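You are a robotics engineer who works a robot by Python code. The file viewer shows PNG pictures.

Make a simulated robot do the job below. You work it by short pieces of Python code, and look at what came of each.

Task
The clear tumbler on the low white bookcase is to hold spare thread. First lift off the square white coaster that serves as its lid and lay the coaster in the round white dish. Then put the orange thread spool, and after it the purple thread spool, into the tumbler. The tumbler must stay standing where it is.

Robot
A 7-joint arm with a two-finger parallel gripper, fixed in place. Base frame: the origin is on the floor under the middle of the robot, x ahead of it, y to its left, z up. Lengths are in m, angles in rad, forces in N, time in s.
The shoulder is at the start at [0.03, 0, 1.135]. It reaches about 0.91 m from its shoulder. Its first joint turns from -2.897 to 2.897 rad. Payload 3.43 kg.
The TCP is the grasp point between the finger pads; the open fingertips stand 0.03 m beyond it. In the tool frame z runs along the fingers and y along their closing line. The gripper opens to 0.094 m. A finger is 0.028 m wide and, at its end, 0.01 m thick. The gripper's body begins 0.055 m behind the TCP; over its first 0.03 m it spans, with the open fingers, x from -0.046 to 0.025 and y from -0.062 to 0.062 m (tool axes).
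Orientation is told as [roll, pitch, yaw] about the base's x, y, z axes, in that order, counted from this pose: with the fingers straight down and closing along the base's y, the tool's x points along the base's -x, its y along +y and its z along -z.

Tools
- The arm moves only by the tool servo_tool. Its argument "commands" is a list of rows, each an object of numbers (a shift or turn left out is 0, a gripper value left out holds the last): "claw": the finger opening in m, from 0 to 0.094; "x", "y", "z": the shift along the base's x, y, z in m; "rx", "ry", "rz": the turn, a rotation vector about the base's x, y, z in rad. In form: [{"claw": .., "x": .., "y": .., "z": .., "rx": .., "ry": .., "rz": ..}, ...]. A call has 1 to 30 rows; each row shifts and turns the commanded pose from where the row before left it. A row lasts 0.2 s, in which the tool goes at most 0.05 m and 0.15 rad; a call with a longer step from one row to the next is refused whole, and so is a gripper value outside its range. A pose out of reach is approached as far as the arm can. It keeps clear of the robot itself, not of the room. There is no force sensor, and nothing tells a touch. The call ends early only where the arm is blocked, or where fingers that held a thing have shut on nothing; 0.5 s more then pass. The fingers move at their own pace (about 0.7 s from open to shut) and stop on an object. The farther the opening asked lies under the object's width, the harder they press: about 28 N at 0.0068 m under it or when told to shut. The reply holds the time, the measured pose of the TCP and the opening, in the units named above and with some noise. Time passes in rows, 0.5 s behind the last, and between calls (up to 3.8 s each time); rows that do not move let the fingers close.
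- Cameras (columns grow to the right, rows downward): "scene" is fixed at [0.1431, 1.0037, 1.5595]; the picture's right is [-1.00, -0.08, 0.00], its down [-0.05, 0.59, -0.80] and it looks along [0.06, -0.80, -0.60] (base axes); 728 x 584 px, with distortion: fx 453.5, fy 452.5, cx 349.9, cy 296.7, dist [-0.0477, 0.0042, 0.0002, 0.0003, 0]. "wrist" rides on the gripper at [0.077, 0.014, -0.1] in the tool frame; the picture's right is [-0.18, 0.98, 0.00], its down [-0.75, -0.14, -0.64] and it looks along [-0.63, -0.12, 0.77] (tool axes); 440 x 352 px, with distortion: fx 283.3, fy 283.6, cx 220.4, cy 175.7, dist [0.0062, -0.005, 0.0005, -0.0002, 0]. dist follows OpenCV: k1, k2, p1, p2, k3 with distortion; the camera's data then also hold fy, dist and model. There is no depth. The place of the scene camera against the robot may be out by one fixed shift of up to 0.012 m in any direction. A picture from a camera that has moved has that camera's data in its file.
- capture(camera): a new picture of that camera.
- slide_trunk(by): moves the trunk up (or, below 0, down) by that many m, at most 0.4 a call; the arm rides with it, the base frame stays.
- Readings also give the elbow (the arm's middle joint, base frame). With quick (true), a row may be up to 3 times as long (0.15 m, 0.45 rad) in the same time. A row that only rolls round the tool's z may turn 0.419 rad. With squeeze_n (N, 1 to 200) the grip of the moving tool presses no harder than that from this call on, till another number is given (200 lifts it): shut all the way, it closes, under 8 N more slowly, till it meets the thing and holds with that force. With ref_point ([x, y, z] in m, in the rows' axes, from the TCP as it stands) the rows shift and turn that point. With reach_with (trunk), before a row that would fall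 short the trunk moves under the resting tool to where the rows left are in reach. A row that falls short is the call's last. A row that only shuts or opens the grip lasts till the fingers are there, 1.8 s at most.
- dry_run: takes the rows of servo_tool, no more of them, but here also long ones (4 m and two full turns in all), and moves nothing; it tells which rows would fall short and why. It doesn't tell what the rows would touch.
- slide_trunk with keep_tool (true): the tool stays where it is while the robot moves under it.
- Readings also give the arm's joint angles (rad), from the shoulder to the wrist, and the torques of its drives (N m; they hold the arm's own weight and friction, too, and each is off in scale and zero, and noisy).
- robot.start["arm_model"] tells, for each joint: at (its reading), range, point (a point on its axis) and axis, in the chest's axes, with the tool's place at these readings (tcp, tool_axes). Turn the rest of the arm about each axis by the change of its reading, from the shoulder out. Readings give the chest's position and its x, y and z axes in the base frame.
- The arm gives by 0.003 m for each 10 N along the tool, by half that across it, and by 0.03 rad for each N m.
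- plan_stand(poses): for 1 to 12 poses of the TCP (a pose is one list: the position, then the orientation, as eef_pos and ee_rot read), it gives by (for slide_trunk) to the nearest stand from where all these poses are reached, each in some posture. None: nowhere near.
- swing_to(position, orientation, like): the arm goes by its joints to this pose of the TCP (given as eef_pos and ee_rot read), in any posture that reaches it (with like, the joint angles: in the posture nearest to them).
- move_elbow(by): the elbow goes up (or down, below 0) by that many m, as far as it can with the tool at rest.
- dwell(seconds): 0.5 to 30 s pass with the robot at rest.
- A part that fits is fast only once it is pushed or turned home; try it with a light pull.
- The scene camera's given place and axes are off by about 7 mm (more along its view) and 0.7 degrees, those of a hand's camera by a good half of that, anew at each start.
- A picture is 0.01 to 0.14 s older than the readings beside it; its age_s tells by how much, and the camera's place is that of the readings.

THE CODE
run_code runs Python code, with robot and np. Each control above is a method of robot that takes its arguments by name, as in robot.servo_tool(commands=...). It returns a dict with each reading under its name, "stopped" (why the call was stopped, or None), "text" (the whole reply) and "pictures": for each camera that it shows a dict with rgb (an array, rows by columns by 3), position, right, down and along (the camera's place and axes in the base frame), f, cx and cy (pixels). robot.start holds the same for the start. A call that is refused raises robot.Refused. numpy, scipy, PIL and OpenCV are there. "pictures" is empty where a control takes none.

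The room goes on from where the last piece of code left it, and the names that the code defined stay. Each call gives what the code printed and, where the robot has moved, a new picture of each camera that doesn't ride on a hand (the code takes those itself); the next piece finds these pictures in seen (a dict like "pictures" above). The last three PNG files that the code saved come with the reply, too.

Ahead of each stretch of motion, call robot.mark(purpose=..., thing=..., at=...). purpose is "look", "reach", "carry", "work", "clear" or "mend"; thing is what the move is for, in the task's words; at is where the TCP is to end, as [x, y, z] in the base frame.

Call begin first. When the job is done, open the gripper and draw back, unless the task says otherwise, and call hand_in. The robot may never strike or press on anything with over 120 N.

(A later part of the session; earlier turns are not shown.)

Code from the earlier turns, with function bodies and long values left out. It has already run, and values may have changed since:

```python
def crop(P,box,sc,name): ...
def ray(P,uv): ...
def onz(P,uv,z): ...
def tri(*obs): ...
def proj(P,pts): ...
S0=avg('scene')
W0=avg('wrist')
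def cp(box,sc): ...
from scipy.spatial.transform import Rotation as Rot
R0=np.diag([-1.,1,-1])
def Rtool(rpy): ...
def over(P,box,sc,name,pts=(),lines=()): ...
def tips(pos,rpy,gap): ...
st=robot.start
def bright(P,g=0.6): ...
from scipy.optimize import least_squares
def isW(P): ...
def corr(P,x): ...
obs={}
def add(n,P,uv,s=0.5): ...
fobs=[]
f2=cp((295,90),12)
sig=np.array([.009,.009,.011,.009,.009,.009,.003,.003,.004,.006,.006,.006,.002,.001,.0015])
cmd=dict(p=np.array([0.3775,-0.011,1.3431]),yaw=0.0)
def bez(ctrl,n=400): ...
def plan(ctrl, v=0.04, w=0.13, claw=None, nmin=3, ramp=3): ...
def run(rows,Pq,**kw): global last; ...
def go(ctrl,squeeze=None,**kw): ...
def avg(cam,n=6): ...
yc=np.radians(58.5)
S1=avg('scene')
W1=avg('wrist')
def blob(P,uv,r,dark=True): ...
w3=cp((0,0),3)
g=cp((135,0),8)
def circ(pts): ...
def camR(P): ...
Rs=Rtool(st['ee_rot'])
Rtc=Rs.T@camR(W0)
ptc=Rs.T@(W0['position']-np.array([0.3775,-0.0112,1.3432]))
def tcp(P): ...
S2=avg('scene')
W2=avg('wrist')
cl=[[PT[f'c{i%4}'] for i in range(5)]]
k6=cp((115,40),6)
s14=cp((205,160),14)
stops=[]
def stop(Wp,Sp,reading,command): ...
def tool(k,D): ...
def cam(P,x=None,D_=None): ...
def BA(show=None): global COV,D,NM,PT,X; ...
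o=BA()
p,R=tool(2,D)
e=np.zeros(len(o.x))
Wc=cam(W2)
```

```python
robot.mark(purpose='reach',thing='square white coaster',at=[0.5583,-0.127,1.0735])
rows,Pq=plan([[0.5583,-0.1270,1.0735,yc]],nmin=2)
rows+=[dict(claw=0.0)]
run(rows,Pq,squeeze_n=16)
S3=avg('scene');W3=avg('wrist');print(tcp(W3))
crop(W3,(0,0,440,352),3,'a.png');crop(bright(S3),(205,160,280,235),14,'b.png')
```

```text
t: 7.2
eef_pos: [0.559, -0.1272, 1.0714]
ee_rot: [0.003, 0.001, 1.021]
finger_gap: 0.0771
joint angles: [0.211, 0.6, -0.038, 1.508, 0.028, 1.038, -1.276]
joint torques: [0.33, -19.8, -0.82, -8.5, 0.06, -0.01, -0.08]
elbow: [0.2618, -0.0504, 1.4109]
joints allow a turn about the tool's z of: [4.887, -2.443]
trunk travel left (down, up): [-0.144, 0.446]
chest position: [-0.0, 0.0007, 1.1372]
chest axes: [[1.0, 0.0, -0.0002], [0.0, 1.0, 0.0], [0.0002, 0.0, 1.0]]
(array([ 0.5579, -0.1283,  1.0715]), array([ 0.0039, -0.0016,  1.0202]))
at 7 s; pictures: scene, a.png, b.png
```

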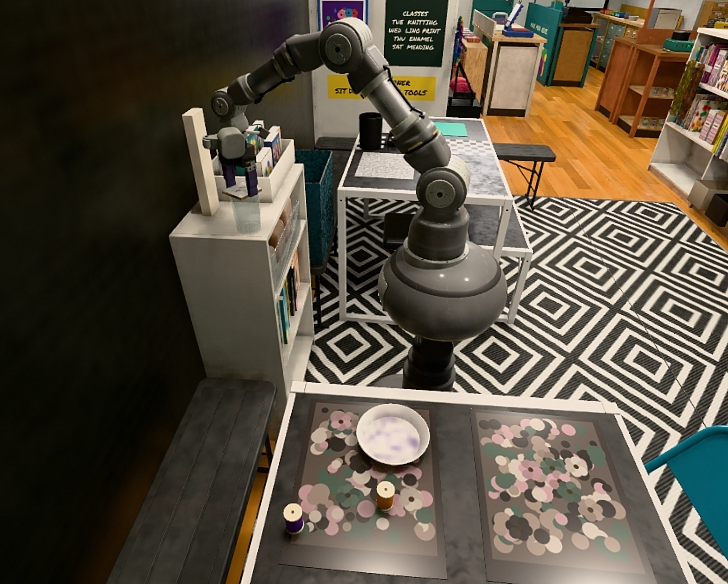

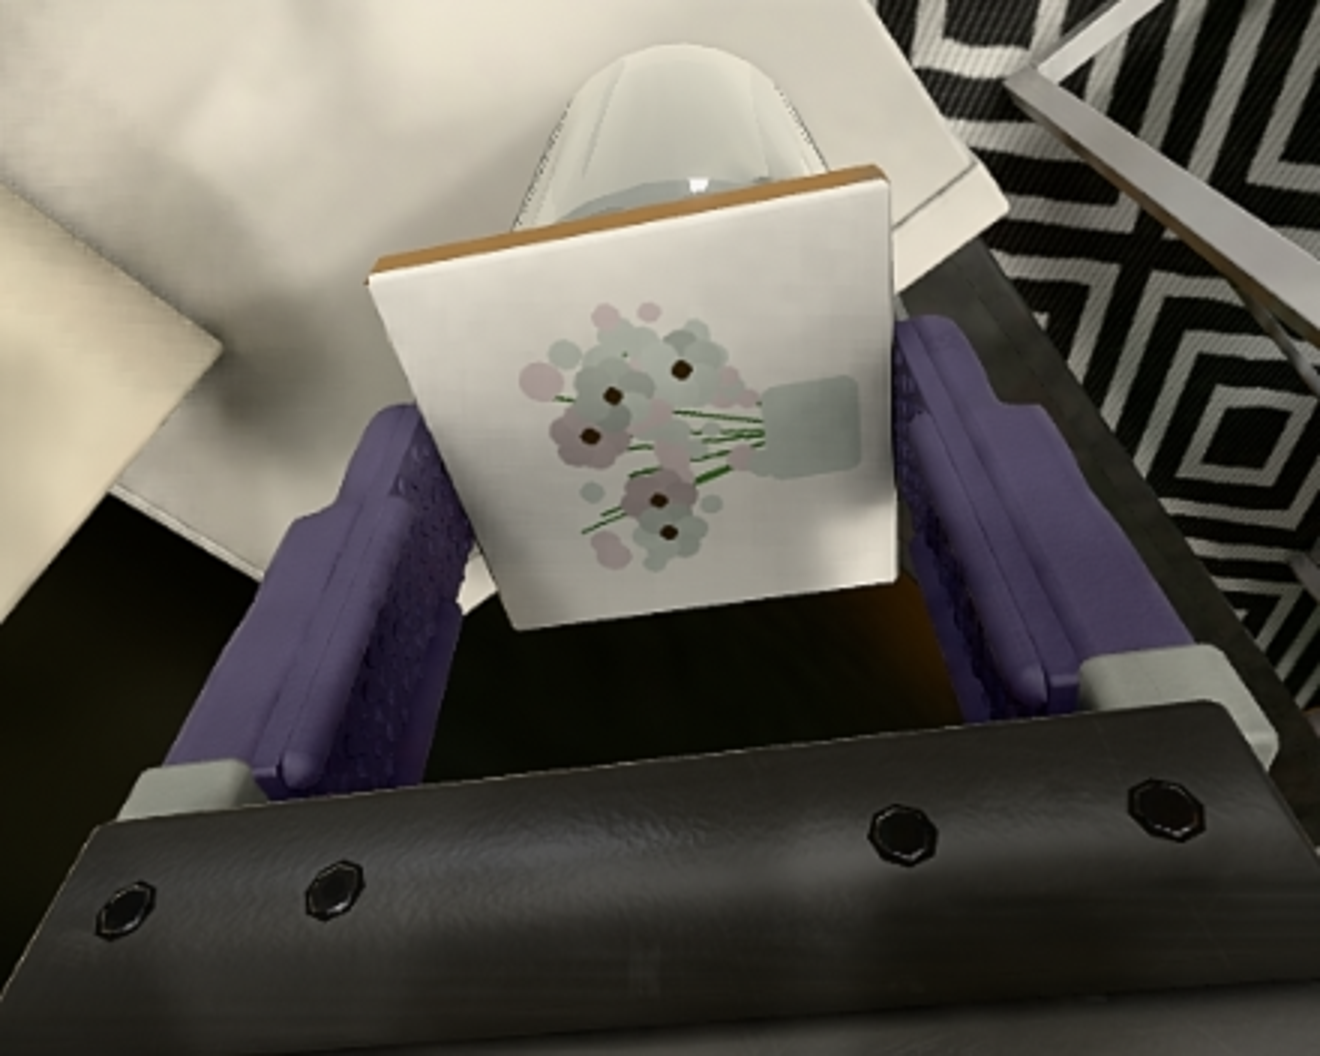

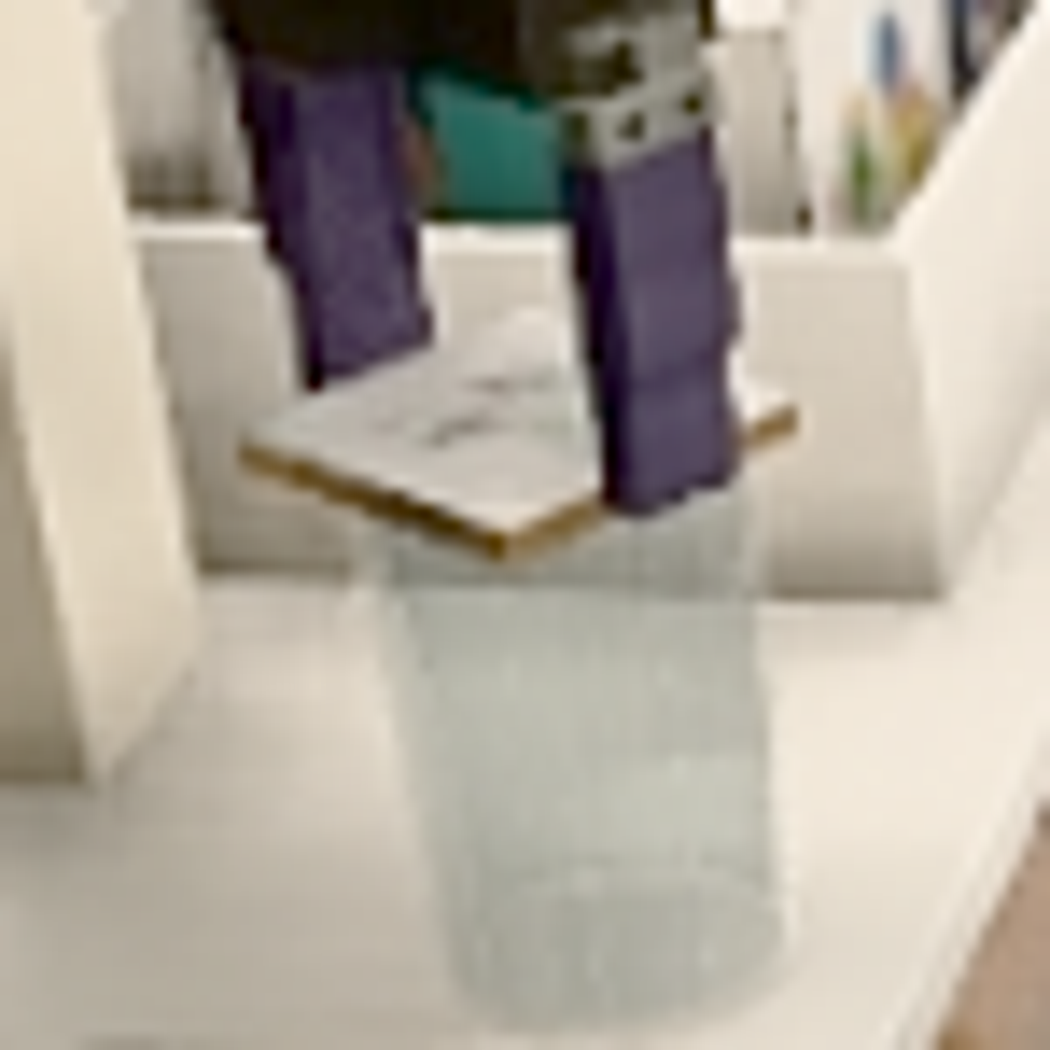

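```python
Sc=cam(S0);s2=cp((0,0),2)
f=onz(Sc,s2(681,643),0);oo,d=ray(Sc,s2(677,378));print('far table',f,oo+d*(f[1]-oo[1])/d[1])
f=onz(cam(W2),w3(1001,82),0);oo,d=ray(Sc,s2(586,763));print('near table',f,oo+d*(f[1]-oo[1])/d[1], oo+d*(f[0]-oo[0])/d[0])
crop(S0,(345,392,441,476),12,'a.png');crop(S0,(365,472,405,520),16,'b.png');crop(S0,(273,495,313,543),16,'c.png')
```

```text
far table [ 0.3781 -0.8239  0.    ] [ 0.3751 -0.8239  0.7523]
near table [0.356  0.2833 0.    ] [0.3607 0.2833 0.7452] [0.356  0.2999 0.7638]
at 7 s; pictures: a.png, b.png, c.png
```

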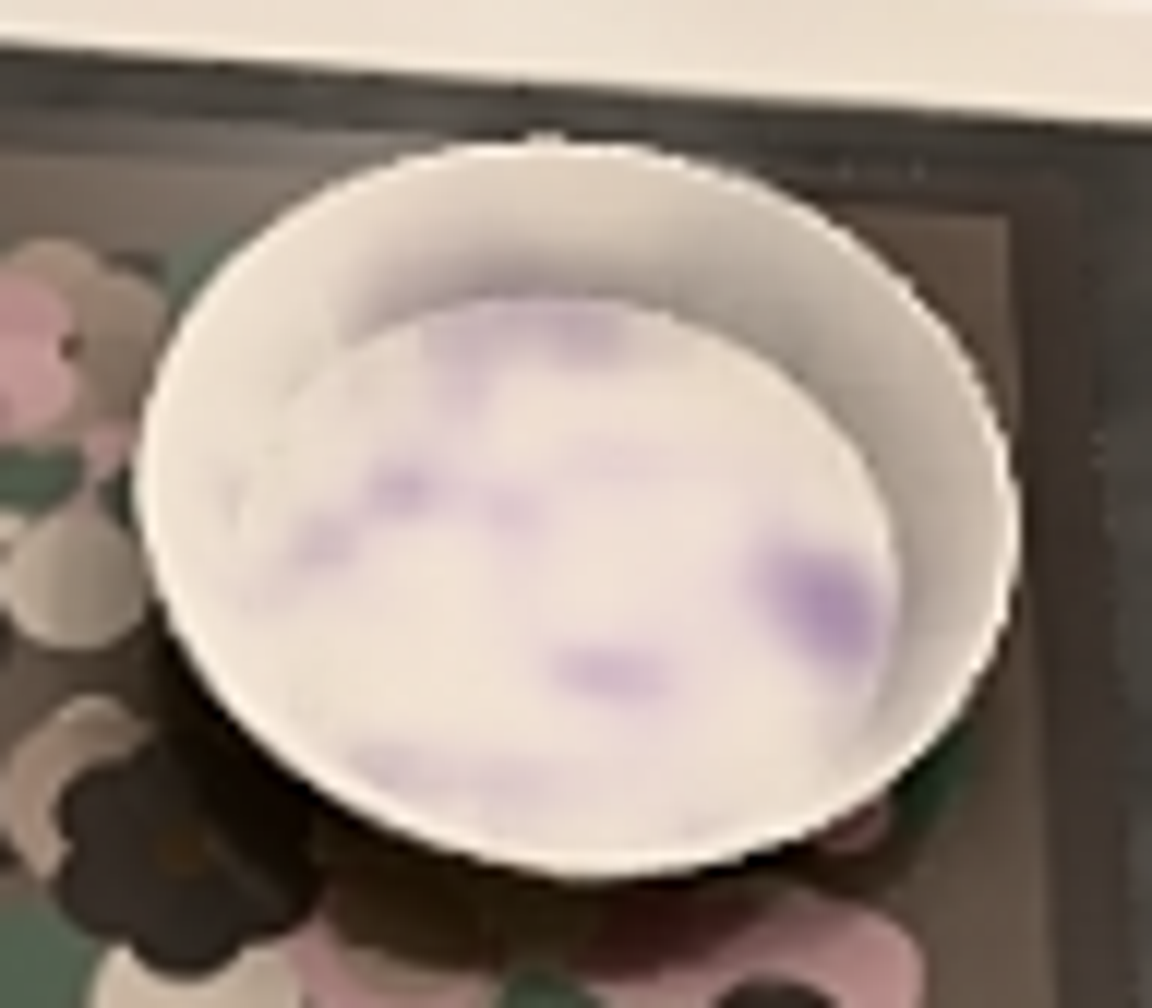

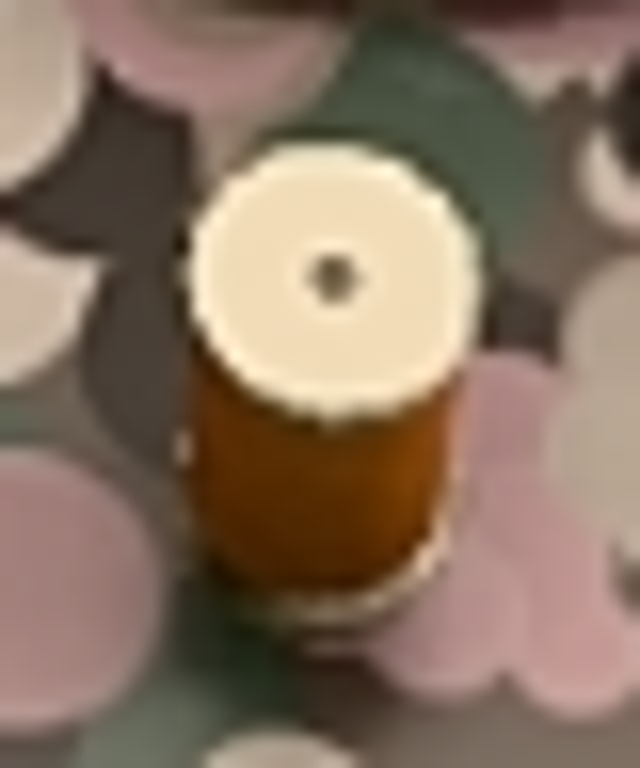

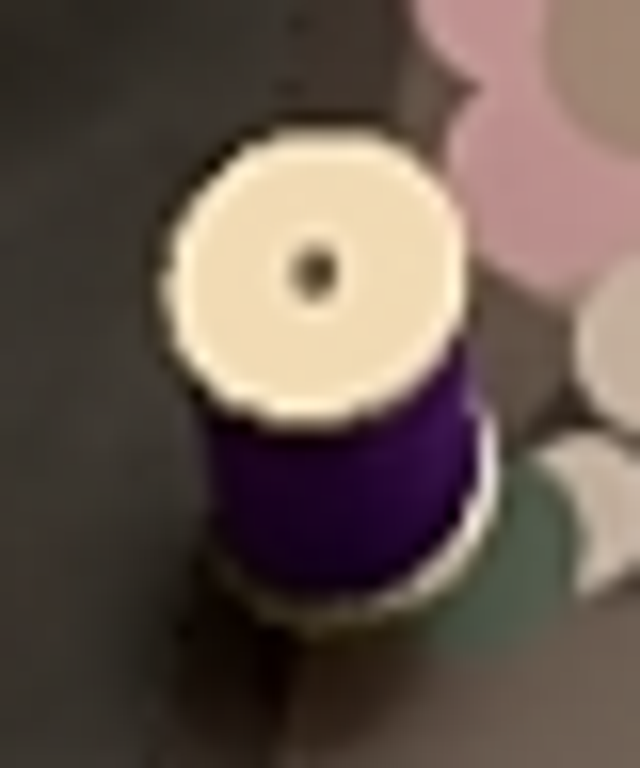

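```python
da=cp((345,392),12);ob=cp((365,472),16);pc=cp((273,495),16)
rimS=[da(*p) for p in[(548,138),(780,196),(950,352),(1021,520),(950,715),(800,835),(610,878),(400,832),(215,680),(134,490),(190,340),(350,183)]]
flS=[da(*p) for p in[(530,294),(700,322),(840,440),(902,590),(870,730),(380,330),(280,410),(232,530)]]
print('floor',circ([onz(Sc,u,.755) for u in flS]))
for z in(.77,.78,.79,.80):print(z,circ([onz(Sc,u,z) for u in rimS])[:2])
for nm,f,top,bot,c in[('orange',ob,[(325,140),(482,275),(335,418),(186,275)],[(182,450),(325,625),(430,560),(455,490),(215,570)],(333,278)),('purple',pc,[(325,126),(470,260),(305,424),(163,290)],[(497,460),(440,580),(330,632),(230,580),(485,410)],(315,271))]:
    print(nm,circ([onz(Sc,f(*u),.75) for u in bot])[:2])
    for z in(.79,.80,.81):print(z,circ([onz(Sc,f(*u),z) for u in top])[:2])
rows,Pq=plan([[0.5583,-0.127,1.14,yc],[0.50,0.02,1.16,yc+.1],[0.30,0.38,1.05,1.35],[0.135,0.43,0.96,1.4],[0.135,0.43,0.90,1.4]],v=0.04,ramp=4)
print(len(rows),Pq);print(robot.dry_run(commands=rows)['text'])
```

```text
floor (array([0.1218, 0.4326]), np.float64(0.05864533381003195), array([ 0.0001,  0.0008, -0.0013, -0.0002,  0.0008,  0.0002,  0.0001,
       -0.0005]))
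0.77 (array([0.1206, 0.4267]), np.float64(0.07538885946484593))
0.78 (array([0.121 , 0.4341]), np.float64(0.07443516723216184))
0.79 (array([0.1214, 0.4414]), np.float64(0.07348147499947781))
0.8 (array([0.1219, 0.4488]), np.float64(0.07252778276679368))
orange (array([0.1324, 0.5703]), np.float64(0.015974716024648353))
0.79 (array([0.1322, 0.5665]), np.float64(0.01688799525419513))
0.8 (array([0.1325, 0.5723]), np.float64(0.01666881144085581))
0.81 (array([0.1328, 0.578 ]), np.float64(0.016449627627534484))
purple (array([0.2918, 0.6272]), np.float64(0.016811228865901924))
0.79 (array([0.2924, 0.624 ]), np.float64(0.016761659653144825))
0.8 (array([0.2906, 0.629 ]), np.float64(0.016544115508605888))
0.81 (array([0.2888, 0.634 ]), np.float64(0.01632657136406074))
24 [[ 0.5583 -0.127   1.0735  1.021 ]
 [ 0.5581 -0.1264  1.0834  1.0214]
 [ 0.5559 -0.1211  1.1022  1.025 ]
 [ 0.5482 -0.1026  1.1236  1.0375]
 [ 0.5336 -0.0688  1.1374  1.0602]
 [ 0.5175 -0.033   1.1416  1.084 ]
 [ 0.5008  0.0029  1.1409  1.1077]
 [ 0.4837  0.0384  1.1373  1.131 ]
 [ 0.4661  0.0734  1.1319  1.1538]
 [ 0.448   0.1079  1.1251  1.1762]
 [ 0.4293  0.1419  1.1171  1.1982]
 [ 0.41    0.1752  1.1081  1.2198]
 [ 0.3898  0.2077  1.0981  1.241 ]
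 [ 0.3688  0.2394  1.0873  1.2617]
 [ 0.3466  0.27    1.0755  1.2819]
 [ 0.3231  0.2992  1.0628  1.3015]
 [ 0.2981  0.3266  1.0491  1.3202]
 [ 0.2712  0.3515  1.0343  1.3378]
 [ 0.2427  0.3737  1.0182  1.3541]
 [ 0.2133  0.393   1.      1.3688]
 [ 0.1841  0.4092  0.9789  1.3818]
 [ 0.1571  0.4217  0.953   1.3924]
 [ 0.1414  0.4278  0.9286  1.3979]
 [ 0.1357  0.4298  0.9098  1.3998]
 [ 0.135   0.43    0.9     1.4   ]]
every row is in reach
at 7 s; pictures: scene
```

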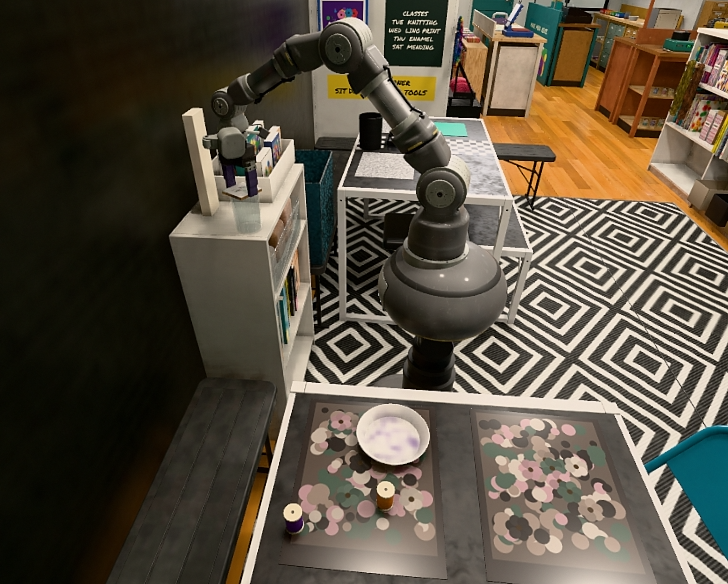

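```python
robot.mark(purpose='carry',thing='square white coaster',at=[0.1215,0.433,0.787])
go([[0.5583,-0.127,1.15,yc],[0.52,0.0,1.16,yc],[0.30,0.37,1.04,yc],[0.122,0.433,0.94,yc],[0.122,0.433,0.855,yc]],v=0.04,ramp=4)
S4=avg('scene');W4=avg('wrist');print(tcp(W4));stop(W4,S4,(last['eef_pos'],last['ee_rot']),cmd['p'])
crop(W4,(0,0,440,352),3,'a.png');crop(bright(S4,.8),(260,330,480,570),5,'b.png');crop(S4,(205,170,280,245),14,'c.png')
```

```text
t: 12.8
eef_pos: [0.1233, 0.4331, 0.8538]
ee_rot: [0.003, 0.001, 1.021]
finger_gap: 0.0772
joint angles: [-1.269, 0.817, 0.112, 1.974, -0.223, 0.36, 0.534]
joint torques: [0.46, -19.95, -0.17, -4.33, -0.07, -0.14, -0.09]
elbow: [0.1133, 0.2792, 1.3561]
joints allow a turn about the tool's z of: [3.665, -4.363]
trunk travel left (down, up): [-0.144, 0.446]
chest position: [-0.0002, 0.001, 1.1374]
chest axes: [[1.0, 0.0, -0.0001], [0.0, 1.0, -0.0002], [0.0001, 0.0002, 1.0]]
(array([0.1214, 0.4322, 0.853 ]), array([ 0.0033, -0.0009,  1.021 ]))
at 13 s; pictures: scene, a.png, b.png, c.png
```

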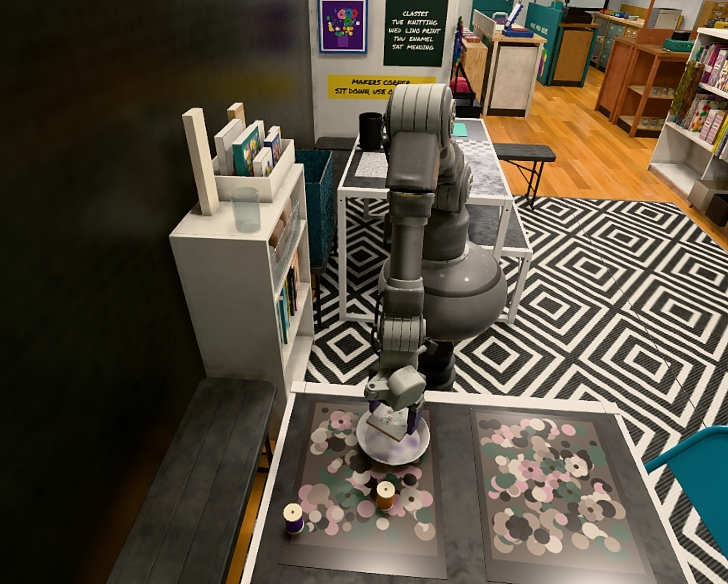

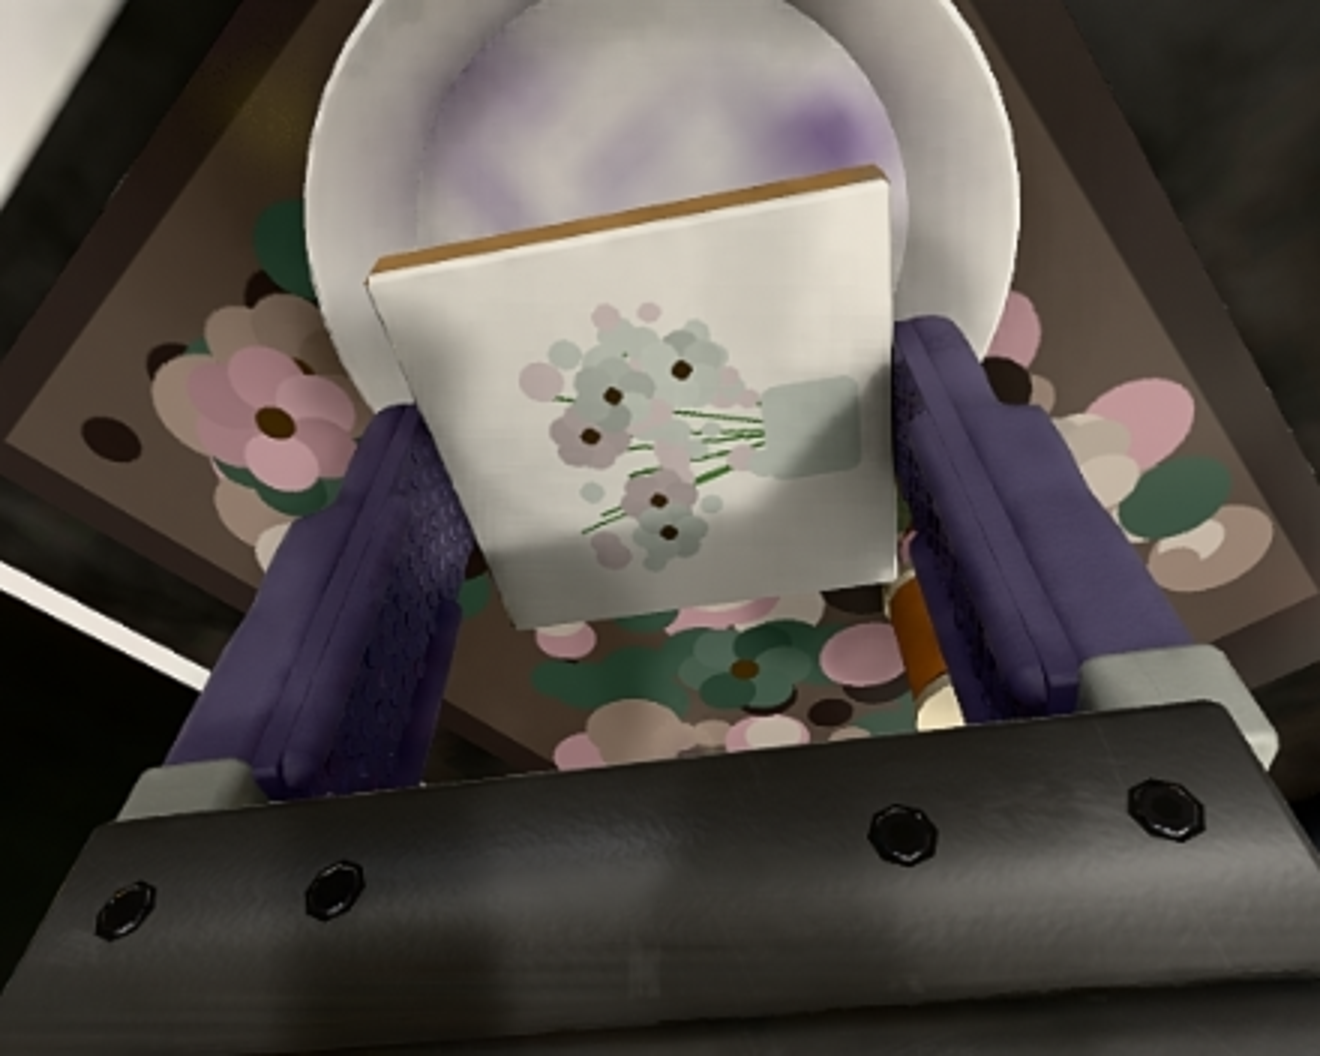

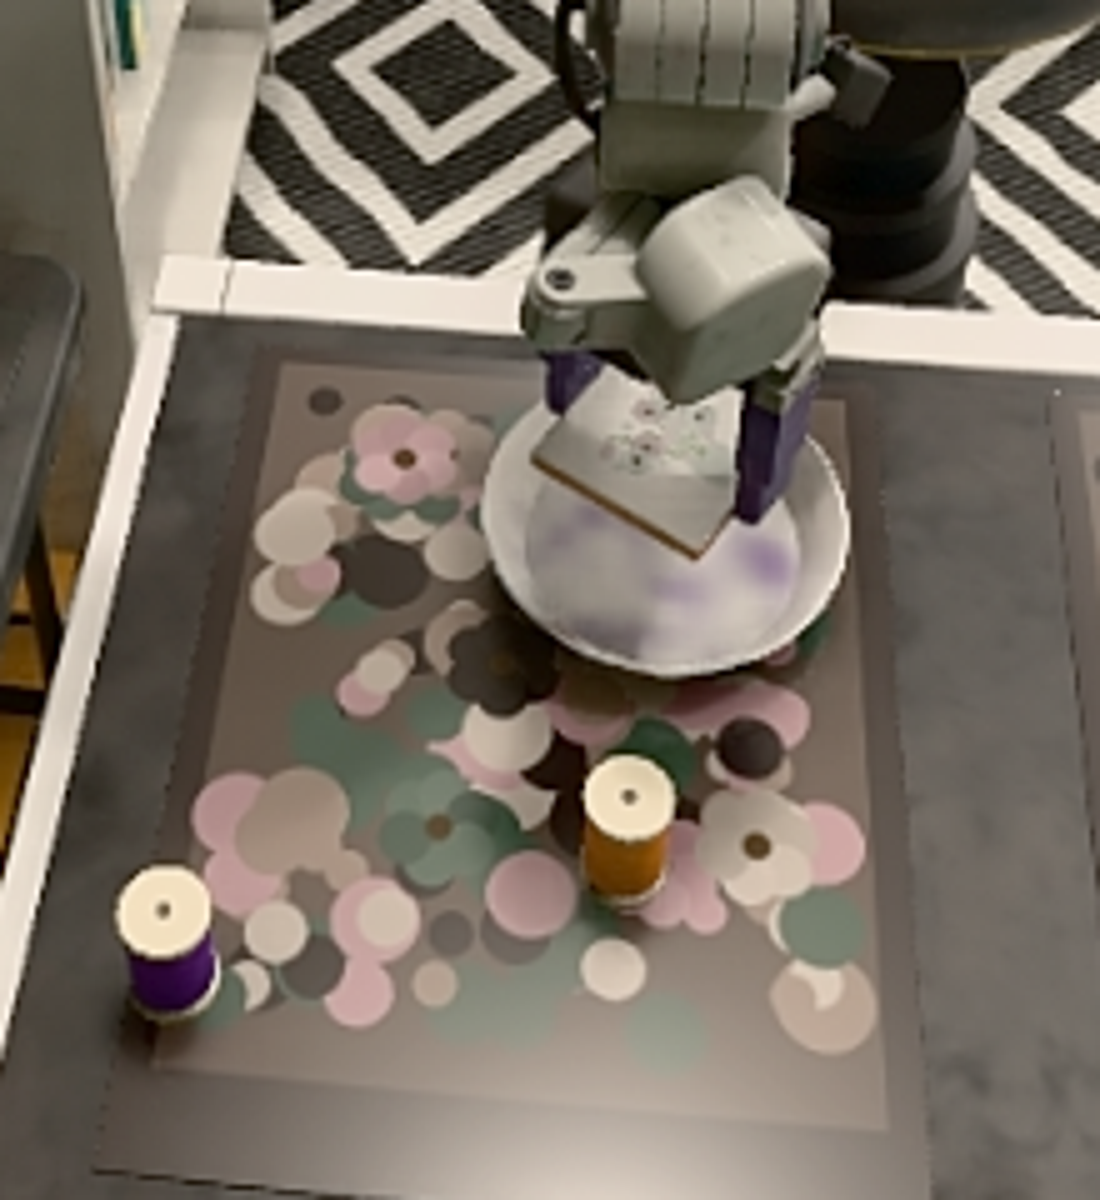

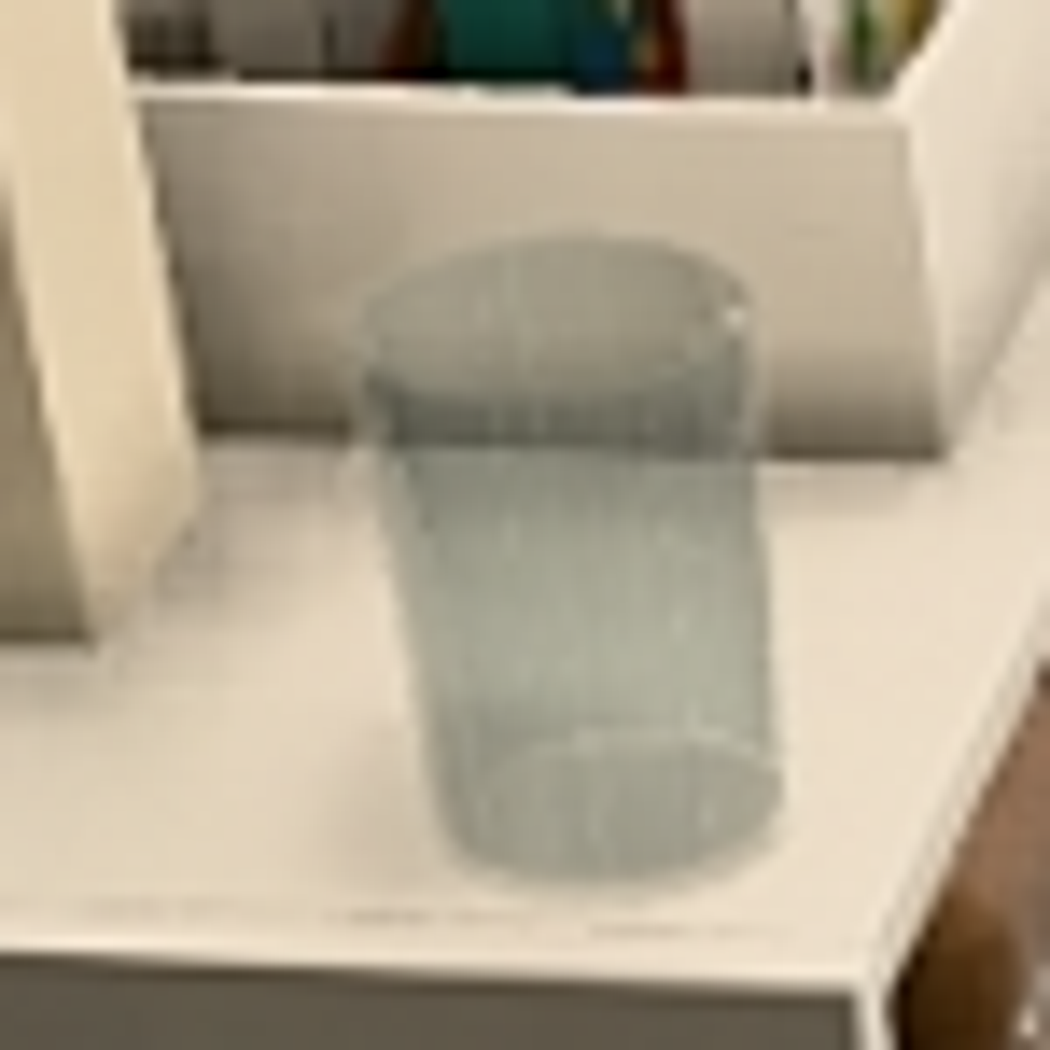

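```python
s5=cp((260,330),5)
for n,s_,r_,w_ in[('m0',(404,458),3.5,(275,423)),('m1',(324,401),4.5,(111,439)),('m2',(439,826),3.5,(744,669)),('m3',(451,932),0,(829,712)),('m4',(281,363),0,(4,441)),('m5',(887,1130),0,(1318,594))]:
    u=blob(S4,s5(*s_),r_) if r_ else s5(*s_);print(u,s5(*s_));add(n,S4,u,.4 if r_ else .7);add(n,W4,w3(*w_),.5 if r_ else .8)
# held coaster corners: known in the tool frame
for n,s_,w_ in[('h1',(697,551),(897,581)),('h2',(531,455),(515,631))]:
    add(n,S4,s5(*s_),.5);add(n,W4,w3(*w_),.6)
o=BA(('m','h'))
Sc=cam(S4);Wc=cam(W4);p,R=tool(3,D)
print([R.T@(PT[n]-p) for n in('h1','h2')])
rimW=[w3(*u) for u in[(366,0),(325,75),(304,200),(316,300),(345,385),(950,0),(995,75),(1020,190),(1010,290),(990,350)]]
flW=[w3(*u) for u in[(535,2),(460,70),(425,150),(418,230),(790,3),(860,65),(900,150),(907,220),(897,290)]]
for z in(.74,.75,.755,.76,.765):print('floor',z,circ([onz(Sc,u,z) for u in flS])[:2],circ([onz(Wc,u,z) for u in flW])[:2])
for z in(.77,.775,.78,.785,.79):print('rim',z,circ([onz(Sc,u,z) for u in rimS])[:2],circ([onz(Wc,u,z) for u in rimW])[:2])
print(tri((Sc,da(825,605)),(Wc,w3(826,135))))
cc=np.array([onz(Wc,w3(*u),p[2]-.0232) for u in[(889,181),(897,581),(515,631),(366,281)]]);print('coaster',cc.mean(0)-p,[np.linalg.norm(cc[i]-cc[i-1]) for i in range(4)],p)
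```

```text
[340.5023 421.2715] (340.3, 421.1)
[324.5006 409.8583] (324.3, 409.7)
[347.3329 494.8837] (347.3, 494.7)
(349.7, 515.9) (349.7, 515.9)
(315.7, 402.1) (315.7, 402.1)
(436.9, 555.5) (436.9, 555.5)
X [-0.0095  0.0006 -0.0023 -0.0104 -0.0142 -0.0097  0.0001 -0.0055 -0.0017
  0.0025 -0.0022 -0.0036 -0.0012 -0.0001  0.0015] 
D [[ 0.0003 -0.      0.0001 -0.0002 -0.0002 -0.0001]
 [-0.0007  0.0001 -0.0001  0.0002  0.0001  0.0003]
 [ 0.0003 -0.0001  0.0002 -0.0001 -0.0001  0.    ]
 [ 0.0001  0.     -0.0001 -0.     -0.     -0.0001]] 
rms 0.452705052570621 max 1.9868260804169324
m0 [0.2312 0.3938 0.7534] [0.0014 0.0009 0.0027]
m1 [0.27   0.3662 0.7531] [0.0016 0.001  0.0026]
m2 [0.1997 0.5609 0.7524] [0.0013 0.0015 0.0025]
m3 [0.1914 0.601  0.7523] [0.0015 0.0018 0.0026]
m4 [0.2927 0.3465 0.7532] [0.0021 0.0012 0.0029]
m5 [0.0378 0.6569 0.7524] [0.0012 0.0021 0.0026]
h1 [0.1089 0.4853 0.8313] [0.001  0.0014 0.0023]
h2 [0.1751 0.4456 0.8306] [0.0013 0.0011 0.0023]
[array([-0.0378,  0.0389,  0.0226]), array([-0.0385, -0.0384,  0.0231])]
floor 0.74 (array([0.1194, 0.4189]), np.float64(0.05972531648568869)) (array([0.124 , 0.4341]), np.float64(0.06182154805946244))
floor 0.75 (array([0.1198, 0.426 ]), np.float64(0.058997275017383916)) (array([0.1213, 0.4311]), np.float64(0.058901260955052395))
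floor 0.755 (array([0.12  , 0.4296]), np.float64(0.058633254283229644)) (array([0.1199, 0.4296]), np.float64(0.0574411174028462))
floor 0.76 (array([0.1202, 0.4332]), np.float64(0.05826923354907623)) (array([0.1185, 0.4281]), np.float64(0.055980973850640055))
floor 0.765 (array([0.1204, 0.4368]), np.float64(0.05790521281492441)) (array([0.1172, 0.4266]), np.float64(0.05452083029843065))
rim 0.77 (array([0.1189, 0.4237]), np.float64(0.07539495978596787)) (array([0.1232, 0.4325]), np.float64(0.07899643426860926))
rim 0.775 (array([0.1191, 0.4274]), np.float64(0.07491799141565429)) (array([0.1216, 0.4308]), np.float64(0.07682258124826777))
rim 0.78 (array([0.1193, 0.431 ]), np.float64(0.0744410230453403)) (array([0.12  , 0.4291]), np.float64(0.07464872822792638))
rim 0.785 (array([0.1195, 0.4347]), np.float64(0.07396405467502704)) (array([0.1185, 0.4274]), np.float64(0.07247487520758761))
rim 0.79 (array([0.1197, 0.4384]), np.float64(0.07348708630471355)) (array([0.1169, 0.4257]), np.float64(0.07030102218724872))
(array([0.0753, 0.4334, 0.755 ]), [0.0002724533836321337, 0.0002724533836321471])
coaster [-0.0003  0.0002 -0.0232] [np.float64(0.07693695964487512), np.float64(0.07714852840944983), np.float64(0.0775006511671498), np.float64(0.07669926384597002)] [0.1223 0.4328 0.8538]
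at 13 s; pictures: none, as the robot has not moved
```

```python
robot.mark(purpose='carry',thing='square white coaster',at=[0.120,0.4296,0.788])
go([[0.120,0.4296,0.825,yc],[0.120,0.4296,0.788,yc]],v=0.018)
S5=avg('scene');W5=avg('wrist');print(tcp(W5));stop(W5,S5,(last['eef_pos'],last['ee_rot']),cmd['p'])
crop(W5,(0,0,440,352),3,'a.png');crop(bright(S5,.8),(340,380,450,490),9,'b.png')
for u in[(682,370),(590,436),(669,532)]:print(blob(W4,w3(*u),5.5),blob(W5,w3(*u),5.5))
```

```text
t: 14.4
eef_pos: [0.1213, 0.4311, 0.7885]
ee_rot: [0.001, 0.0, 1.021]
finger_gap: 0.0772
joint angles: [-1.306, 0.979, 0.068, 1.923, -0.234, 0.244, 0.55]
joint torques: [0.21, -18.44, -0.78, -2.68, -0.08, -0.03, -0.03]
elbow: [0.1131, 0.3145, 1.3068]
joints allow a turn about the tool's z of: [3.665, -4.363]
trunk travel left (down, up): [-0.144, 0.446]
chest position: [-0.0004, 0.0009, 1.1375]
chest axes: [[1.0, 0.0, 0.0001], [0.0, 1.0, -0.0001], [-0.0001, 0.0001, 1.0]]
(array([0.1214, 0.4288, 0.7881]), array([ 0.0012, -0.0031,  1.0198]))
[226.7546 122.9207] [226.7658 122.9152]
[196.3785 145.0749] [196.3851 145.0685]
[222.5688 177.1122] [222.5642 177.0755]
at 14 s; pictures: scene, a.png, b.png
```

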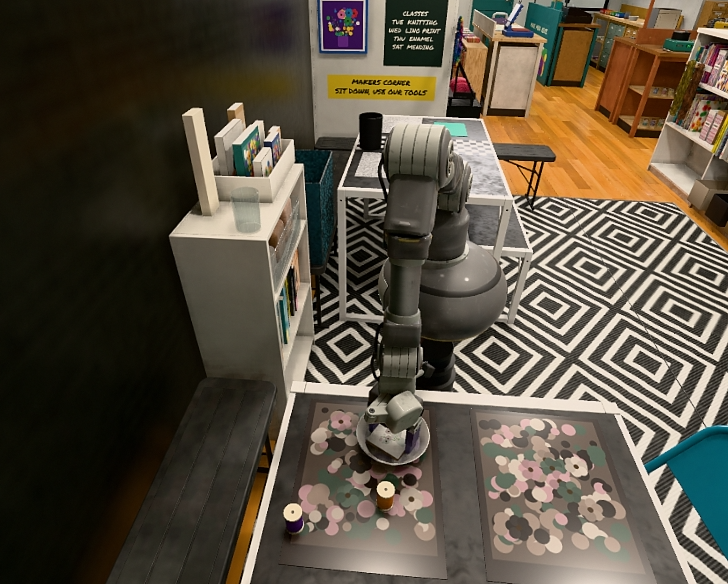

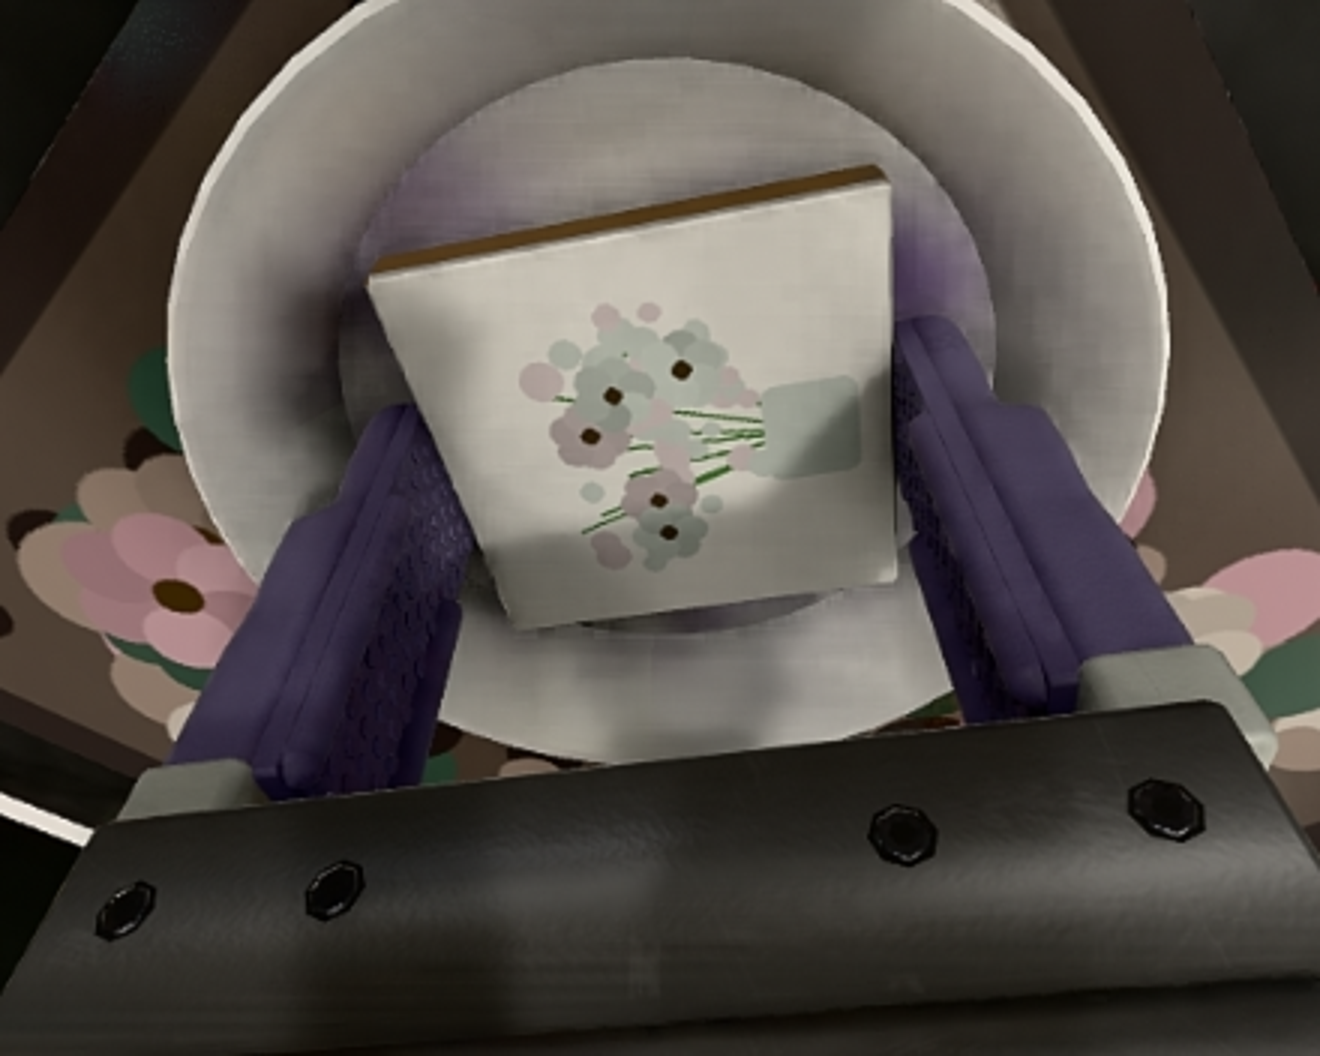

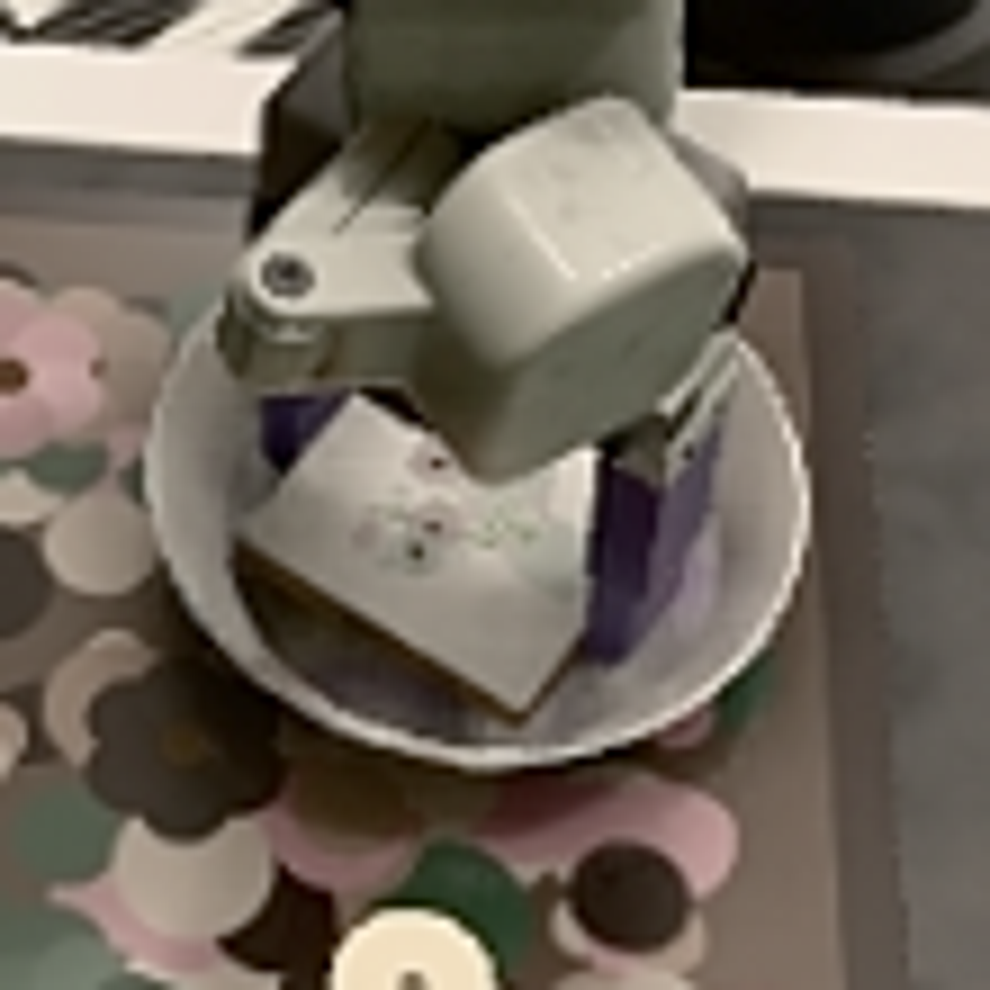

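```python
add('m0',W5,w3(178,595),.5)
o=BA(('m0',));Sc=cam(S4);Wc=cam(W5);p,R=tool(4,D)
flW5=[w3(*u) for u in[(680,57),(560,73),(450,127),(370,230),(339,350),(352,430),(800,82),(900,145),(970,240),(996,340),(700,633),(610,629),(800,611)]]
for z in(.75,.755,.76):print('floor',z,circ([onz(cam(W4),u,z) for u in flW])[:2],circ([onz(Wc,u,z) for u in flW5])[:2])
print(p)
p0,R_=tool(0,D)
for u in[f2(226,175),f2(400,140),f2(490,170),f2(600,310),f2(715,485),f2(885,495),w3(1135,430),w3(1165,478),w3(1220,548),w3(1285,630),w3(1310,636)]:
    oo,d=ray(cam(W0),u);oo=R_.T@(oo-p0);d=R_.T@d;print('R',oo+d*(.013-oo[0])/d[0])
for u in[w3(380,411),w3(335,418),w3(310,455),w3(283,512),w3(243,528),w3(215,572),w3(190,625),w3(97,773)]:
    oo,d=ray(cam(W0),u);oo=R_.T@(oo-p0);d=R_.T@d;print('L',oo+d*(.013-oo[0])/d[0])
zr=PT['d0'][2]-.008
print('rim outer',zr,circ([onz(cam(W1),g(*p),zr) for p in[(465,256),(560,207),(680,180),(785,188),(1055,360),(1105,470),(1130,600),(1120,700),(1095,775)]]+[onz(cam(W2),k6(*p),zr) for p in[(430,185),(520,135),(620,105),(720,98),(800,113),(1100,345),(1135,470),(1120,580),(1090,655)]]))
t14=cp((205,170),14)
print('rim scene',circ([onz(Sc,t14(*u),zr) for u in[(355,330),(430,262),(570,230),(690,250),(757,305),(690,380),(540,408),(420,388)]]))
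zb=PT['bfl'][2]
print('base scene',circ([onz(Sc,t14(*u),zb) for u in[(445,845),(500,885),(600,902),(700,882),(783,810)]]))
print('base wrist',circ([onz(cam(W2),w3(*u),zb) for u in[(578,88),(600,68),(630,50),(680,42),(730,52),(770,78)]]))
def ring(c,r,z): return [[c[0]+r*np.cos(t),c[1]+r*np.sin(t),z] for t in np.linspace(0,2*np.pi,49)]
T=np.array([.552,-.1265])
L=[ring(T,.039,zr),ring(T,.036,zr),ring(T,.034,zb)]
over(cam(W2),(140,0,330,190),6,'a.png',lines=L);over(Sc,(205,170,280,245),14,'b.png',lines=L)
```

```text
X [-0.0096  0.0006 -0.0024 -0.0105 -0.0141 -0.0097  0.0001 -0.0055 -0.0017
  0.0026 -0.0022 -0.0035 -0.0012 -0.0001  0.0015] 
D [[ 0.0003 -0.      0.0001 -0.0002 -0.0002 -0.    ]
 [-0.0007  0.0001 -0.0002  0.0002  0.0001  0.0003]
 [ 0.0003 -0.0001  0.0001 -0.0001 -0.0001  0.    ]
 [-0.     -0.0001 -0.0002  0.      0.0001 -0.0002]
 [ 0.0001  0.0002  0.0001 -0.     -0.      0.0001]] 
rms 0.44469788345813177 max 1.9918292945583005
m0 [0.2313 0.3936 0.7529] [0.0014 0.0007 0.0024]
floor 0.75 (array([0.1211, 0.4309]), np.float64(0.05886494570957158)) (array([0.1224, 0.4321]), np.float64(0.059769942595738354))
floor 0.755 (array([0.1198, 0.4294]), np.float64(0.05740493084960303)) (array([0.1203, 0.4298]), np.float64(0.057574219495273506))
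floor 0.76 (array([0.1184, 0.4279]), np.float64(0.05594491598962926)) (array([0.1182, 0.4274]), np.float64(0.05537849639480597))
[0.121  0.43   0.7883]
R [0.013  0.0483 0.0312]
R [0.013  0.0553 0.0317]
R [0.013  0.0578 0.0281]
R [0.013  0.0582 0.0163]
R [0.013  0.058  0.0038]
R [0.013  0.0627 0.0017]
R [ 0.013   0.0628 -0.0072]
R [ 0.013   0.0621 -0.0172]
R [ 0.013   0.0623 -0.0297]
R [ 0.013   0.0626 -0.0416]
R [ 0.013   0.0642 -0.0426]
L [ 0.013  -0.0483  0.0295]
L [ 0.013  -0.0567  0.0296]
L [ 0.013  -0.0576  0.0185]
L [ 0.013  -0.0567  0.0031]
L [ 0.013  -0.0622  0.0005]
L [ 0.013  -0.0625 -0.0092]
L [ 0.013  -0.0614 -0.0197]
L [ 0.013  -0.0621 -0.0423]
rim outer 1.040958445596207 (array([ 0.5527, -0.1264]), np.float64(0.039614584479888935), array([-0.0004, -0.0002,  0.    , -0.    ,  0.0001, -0.0003,  0.    ,
        0.0001,  0.0002, -0.    ,  0.0002,  0.0004,  0.0004, -0.    ,
       -0.0004,  0.    , -0.0001,  0.    ]))
rim scene (array([ 0.5509, -0.1246]), np.float64(0.040462214541380055), array([-0.0009,  0.0008,  0.0025, -0.0023, -0.0018,  0.0022,  0.0013,
       -0.0021]))
base scene (array([ 0.5542, -0.124 ]), np.float64(0.03451597462713004), array([ 0.0006, -0.0011,  0.0005,  0.0002, -0.0002]))
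base wrist (array([ 0.5536, -0.1265]), np.float64(0.037798266518762176), array([-0.    , -0.0001,  0.0002, -0.0001, -0.    ,  0.    ]))
at 14 s; pictures: a.png, b.png
```

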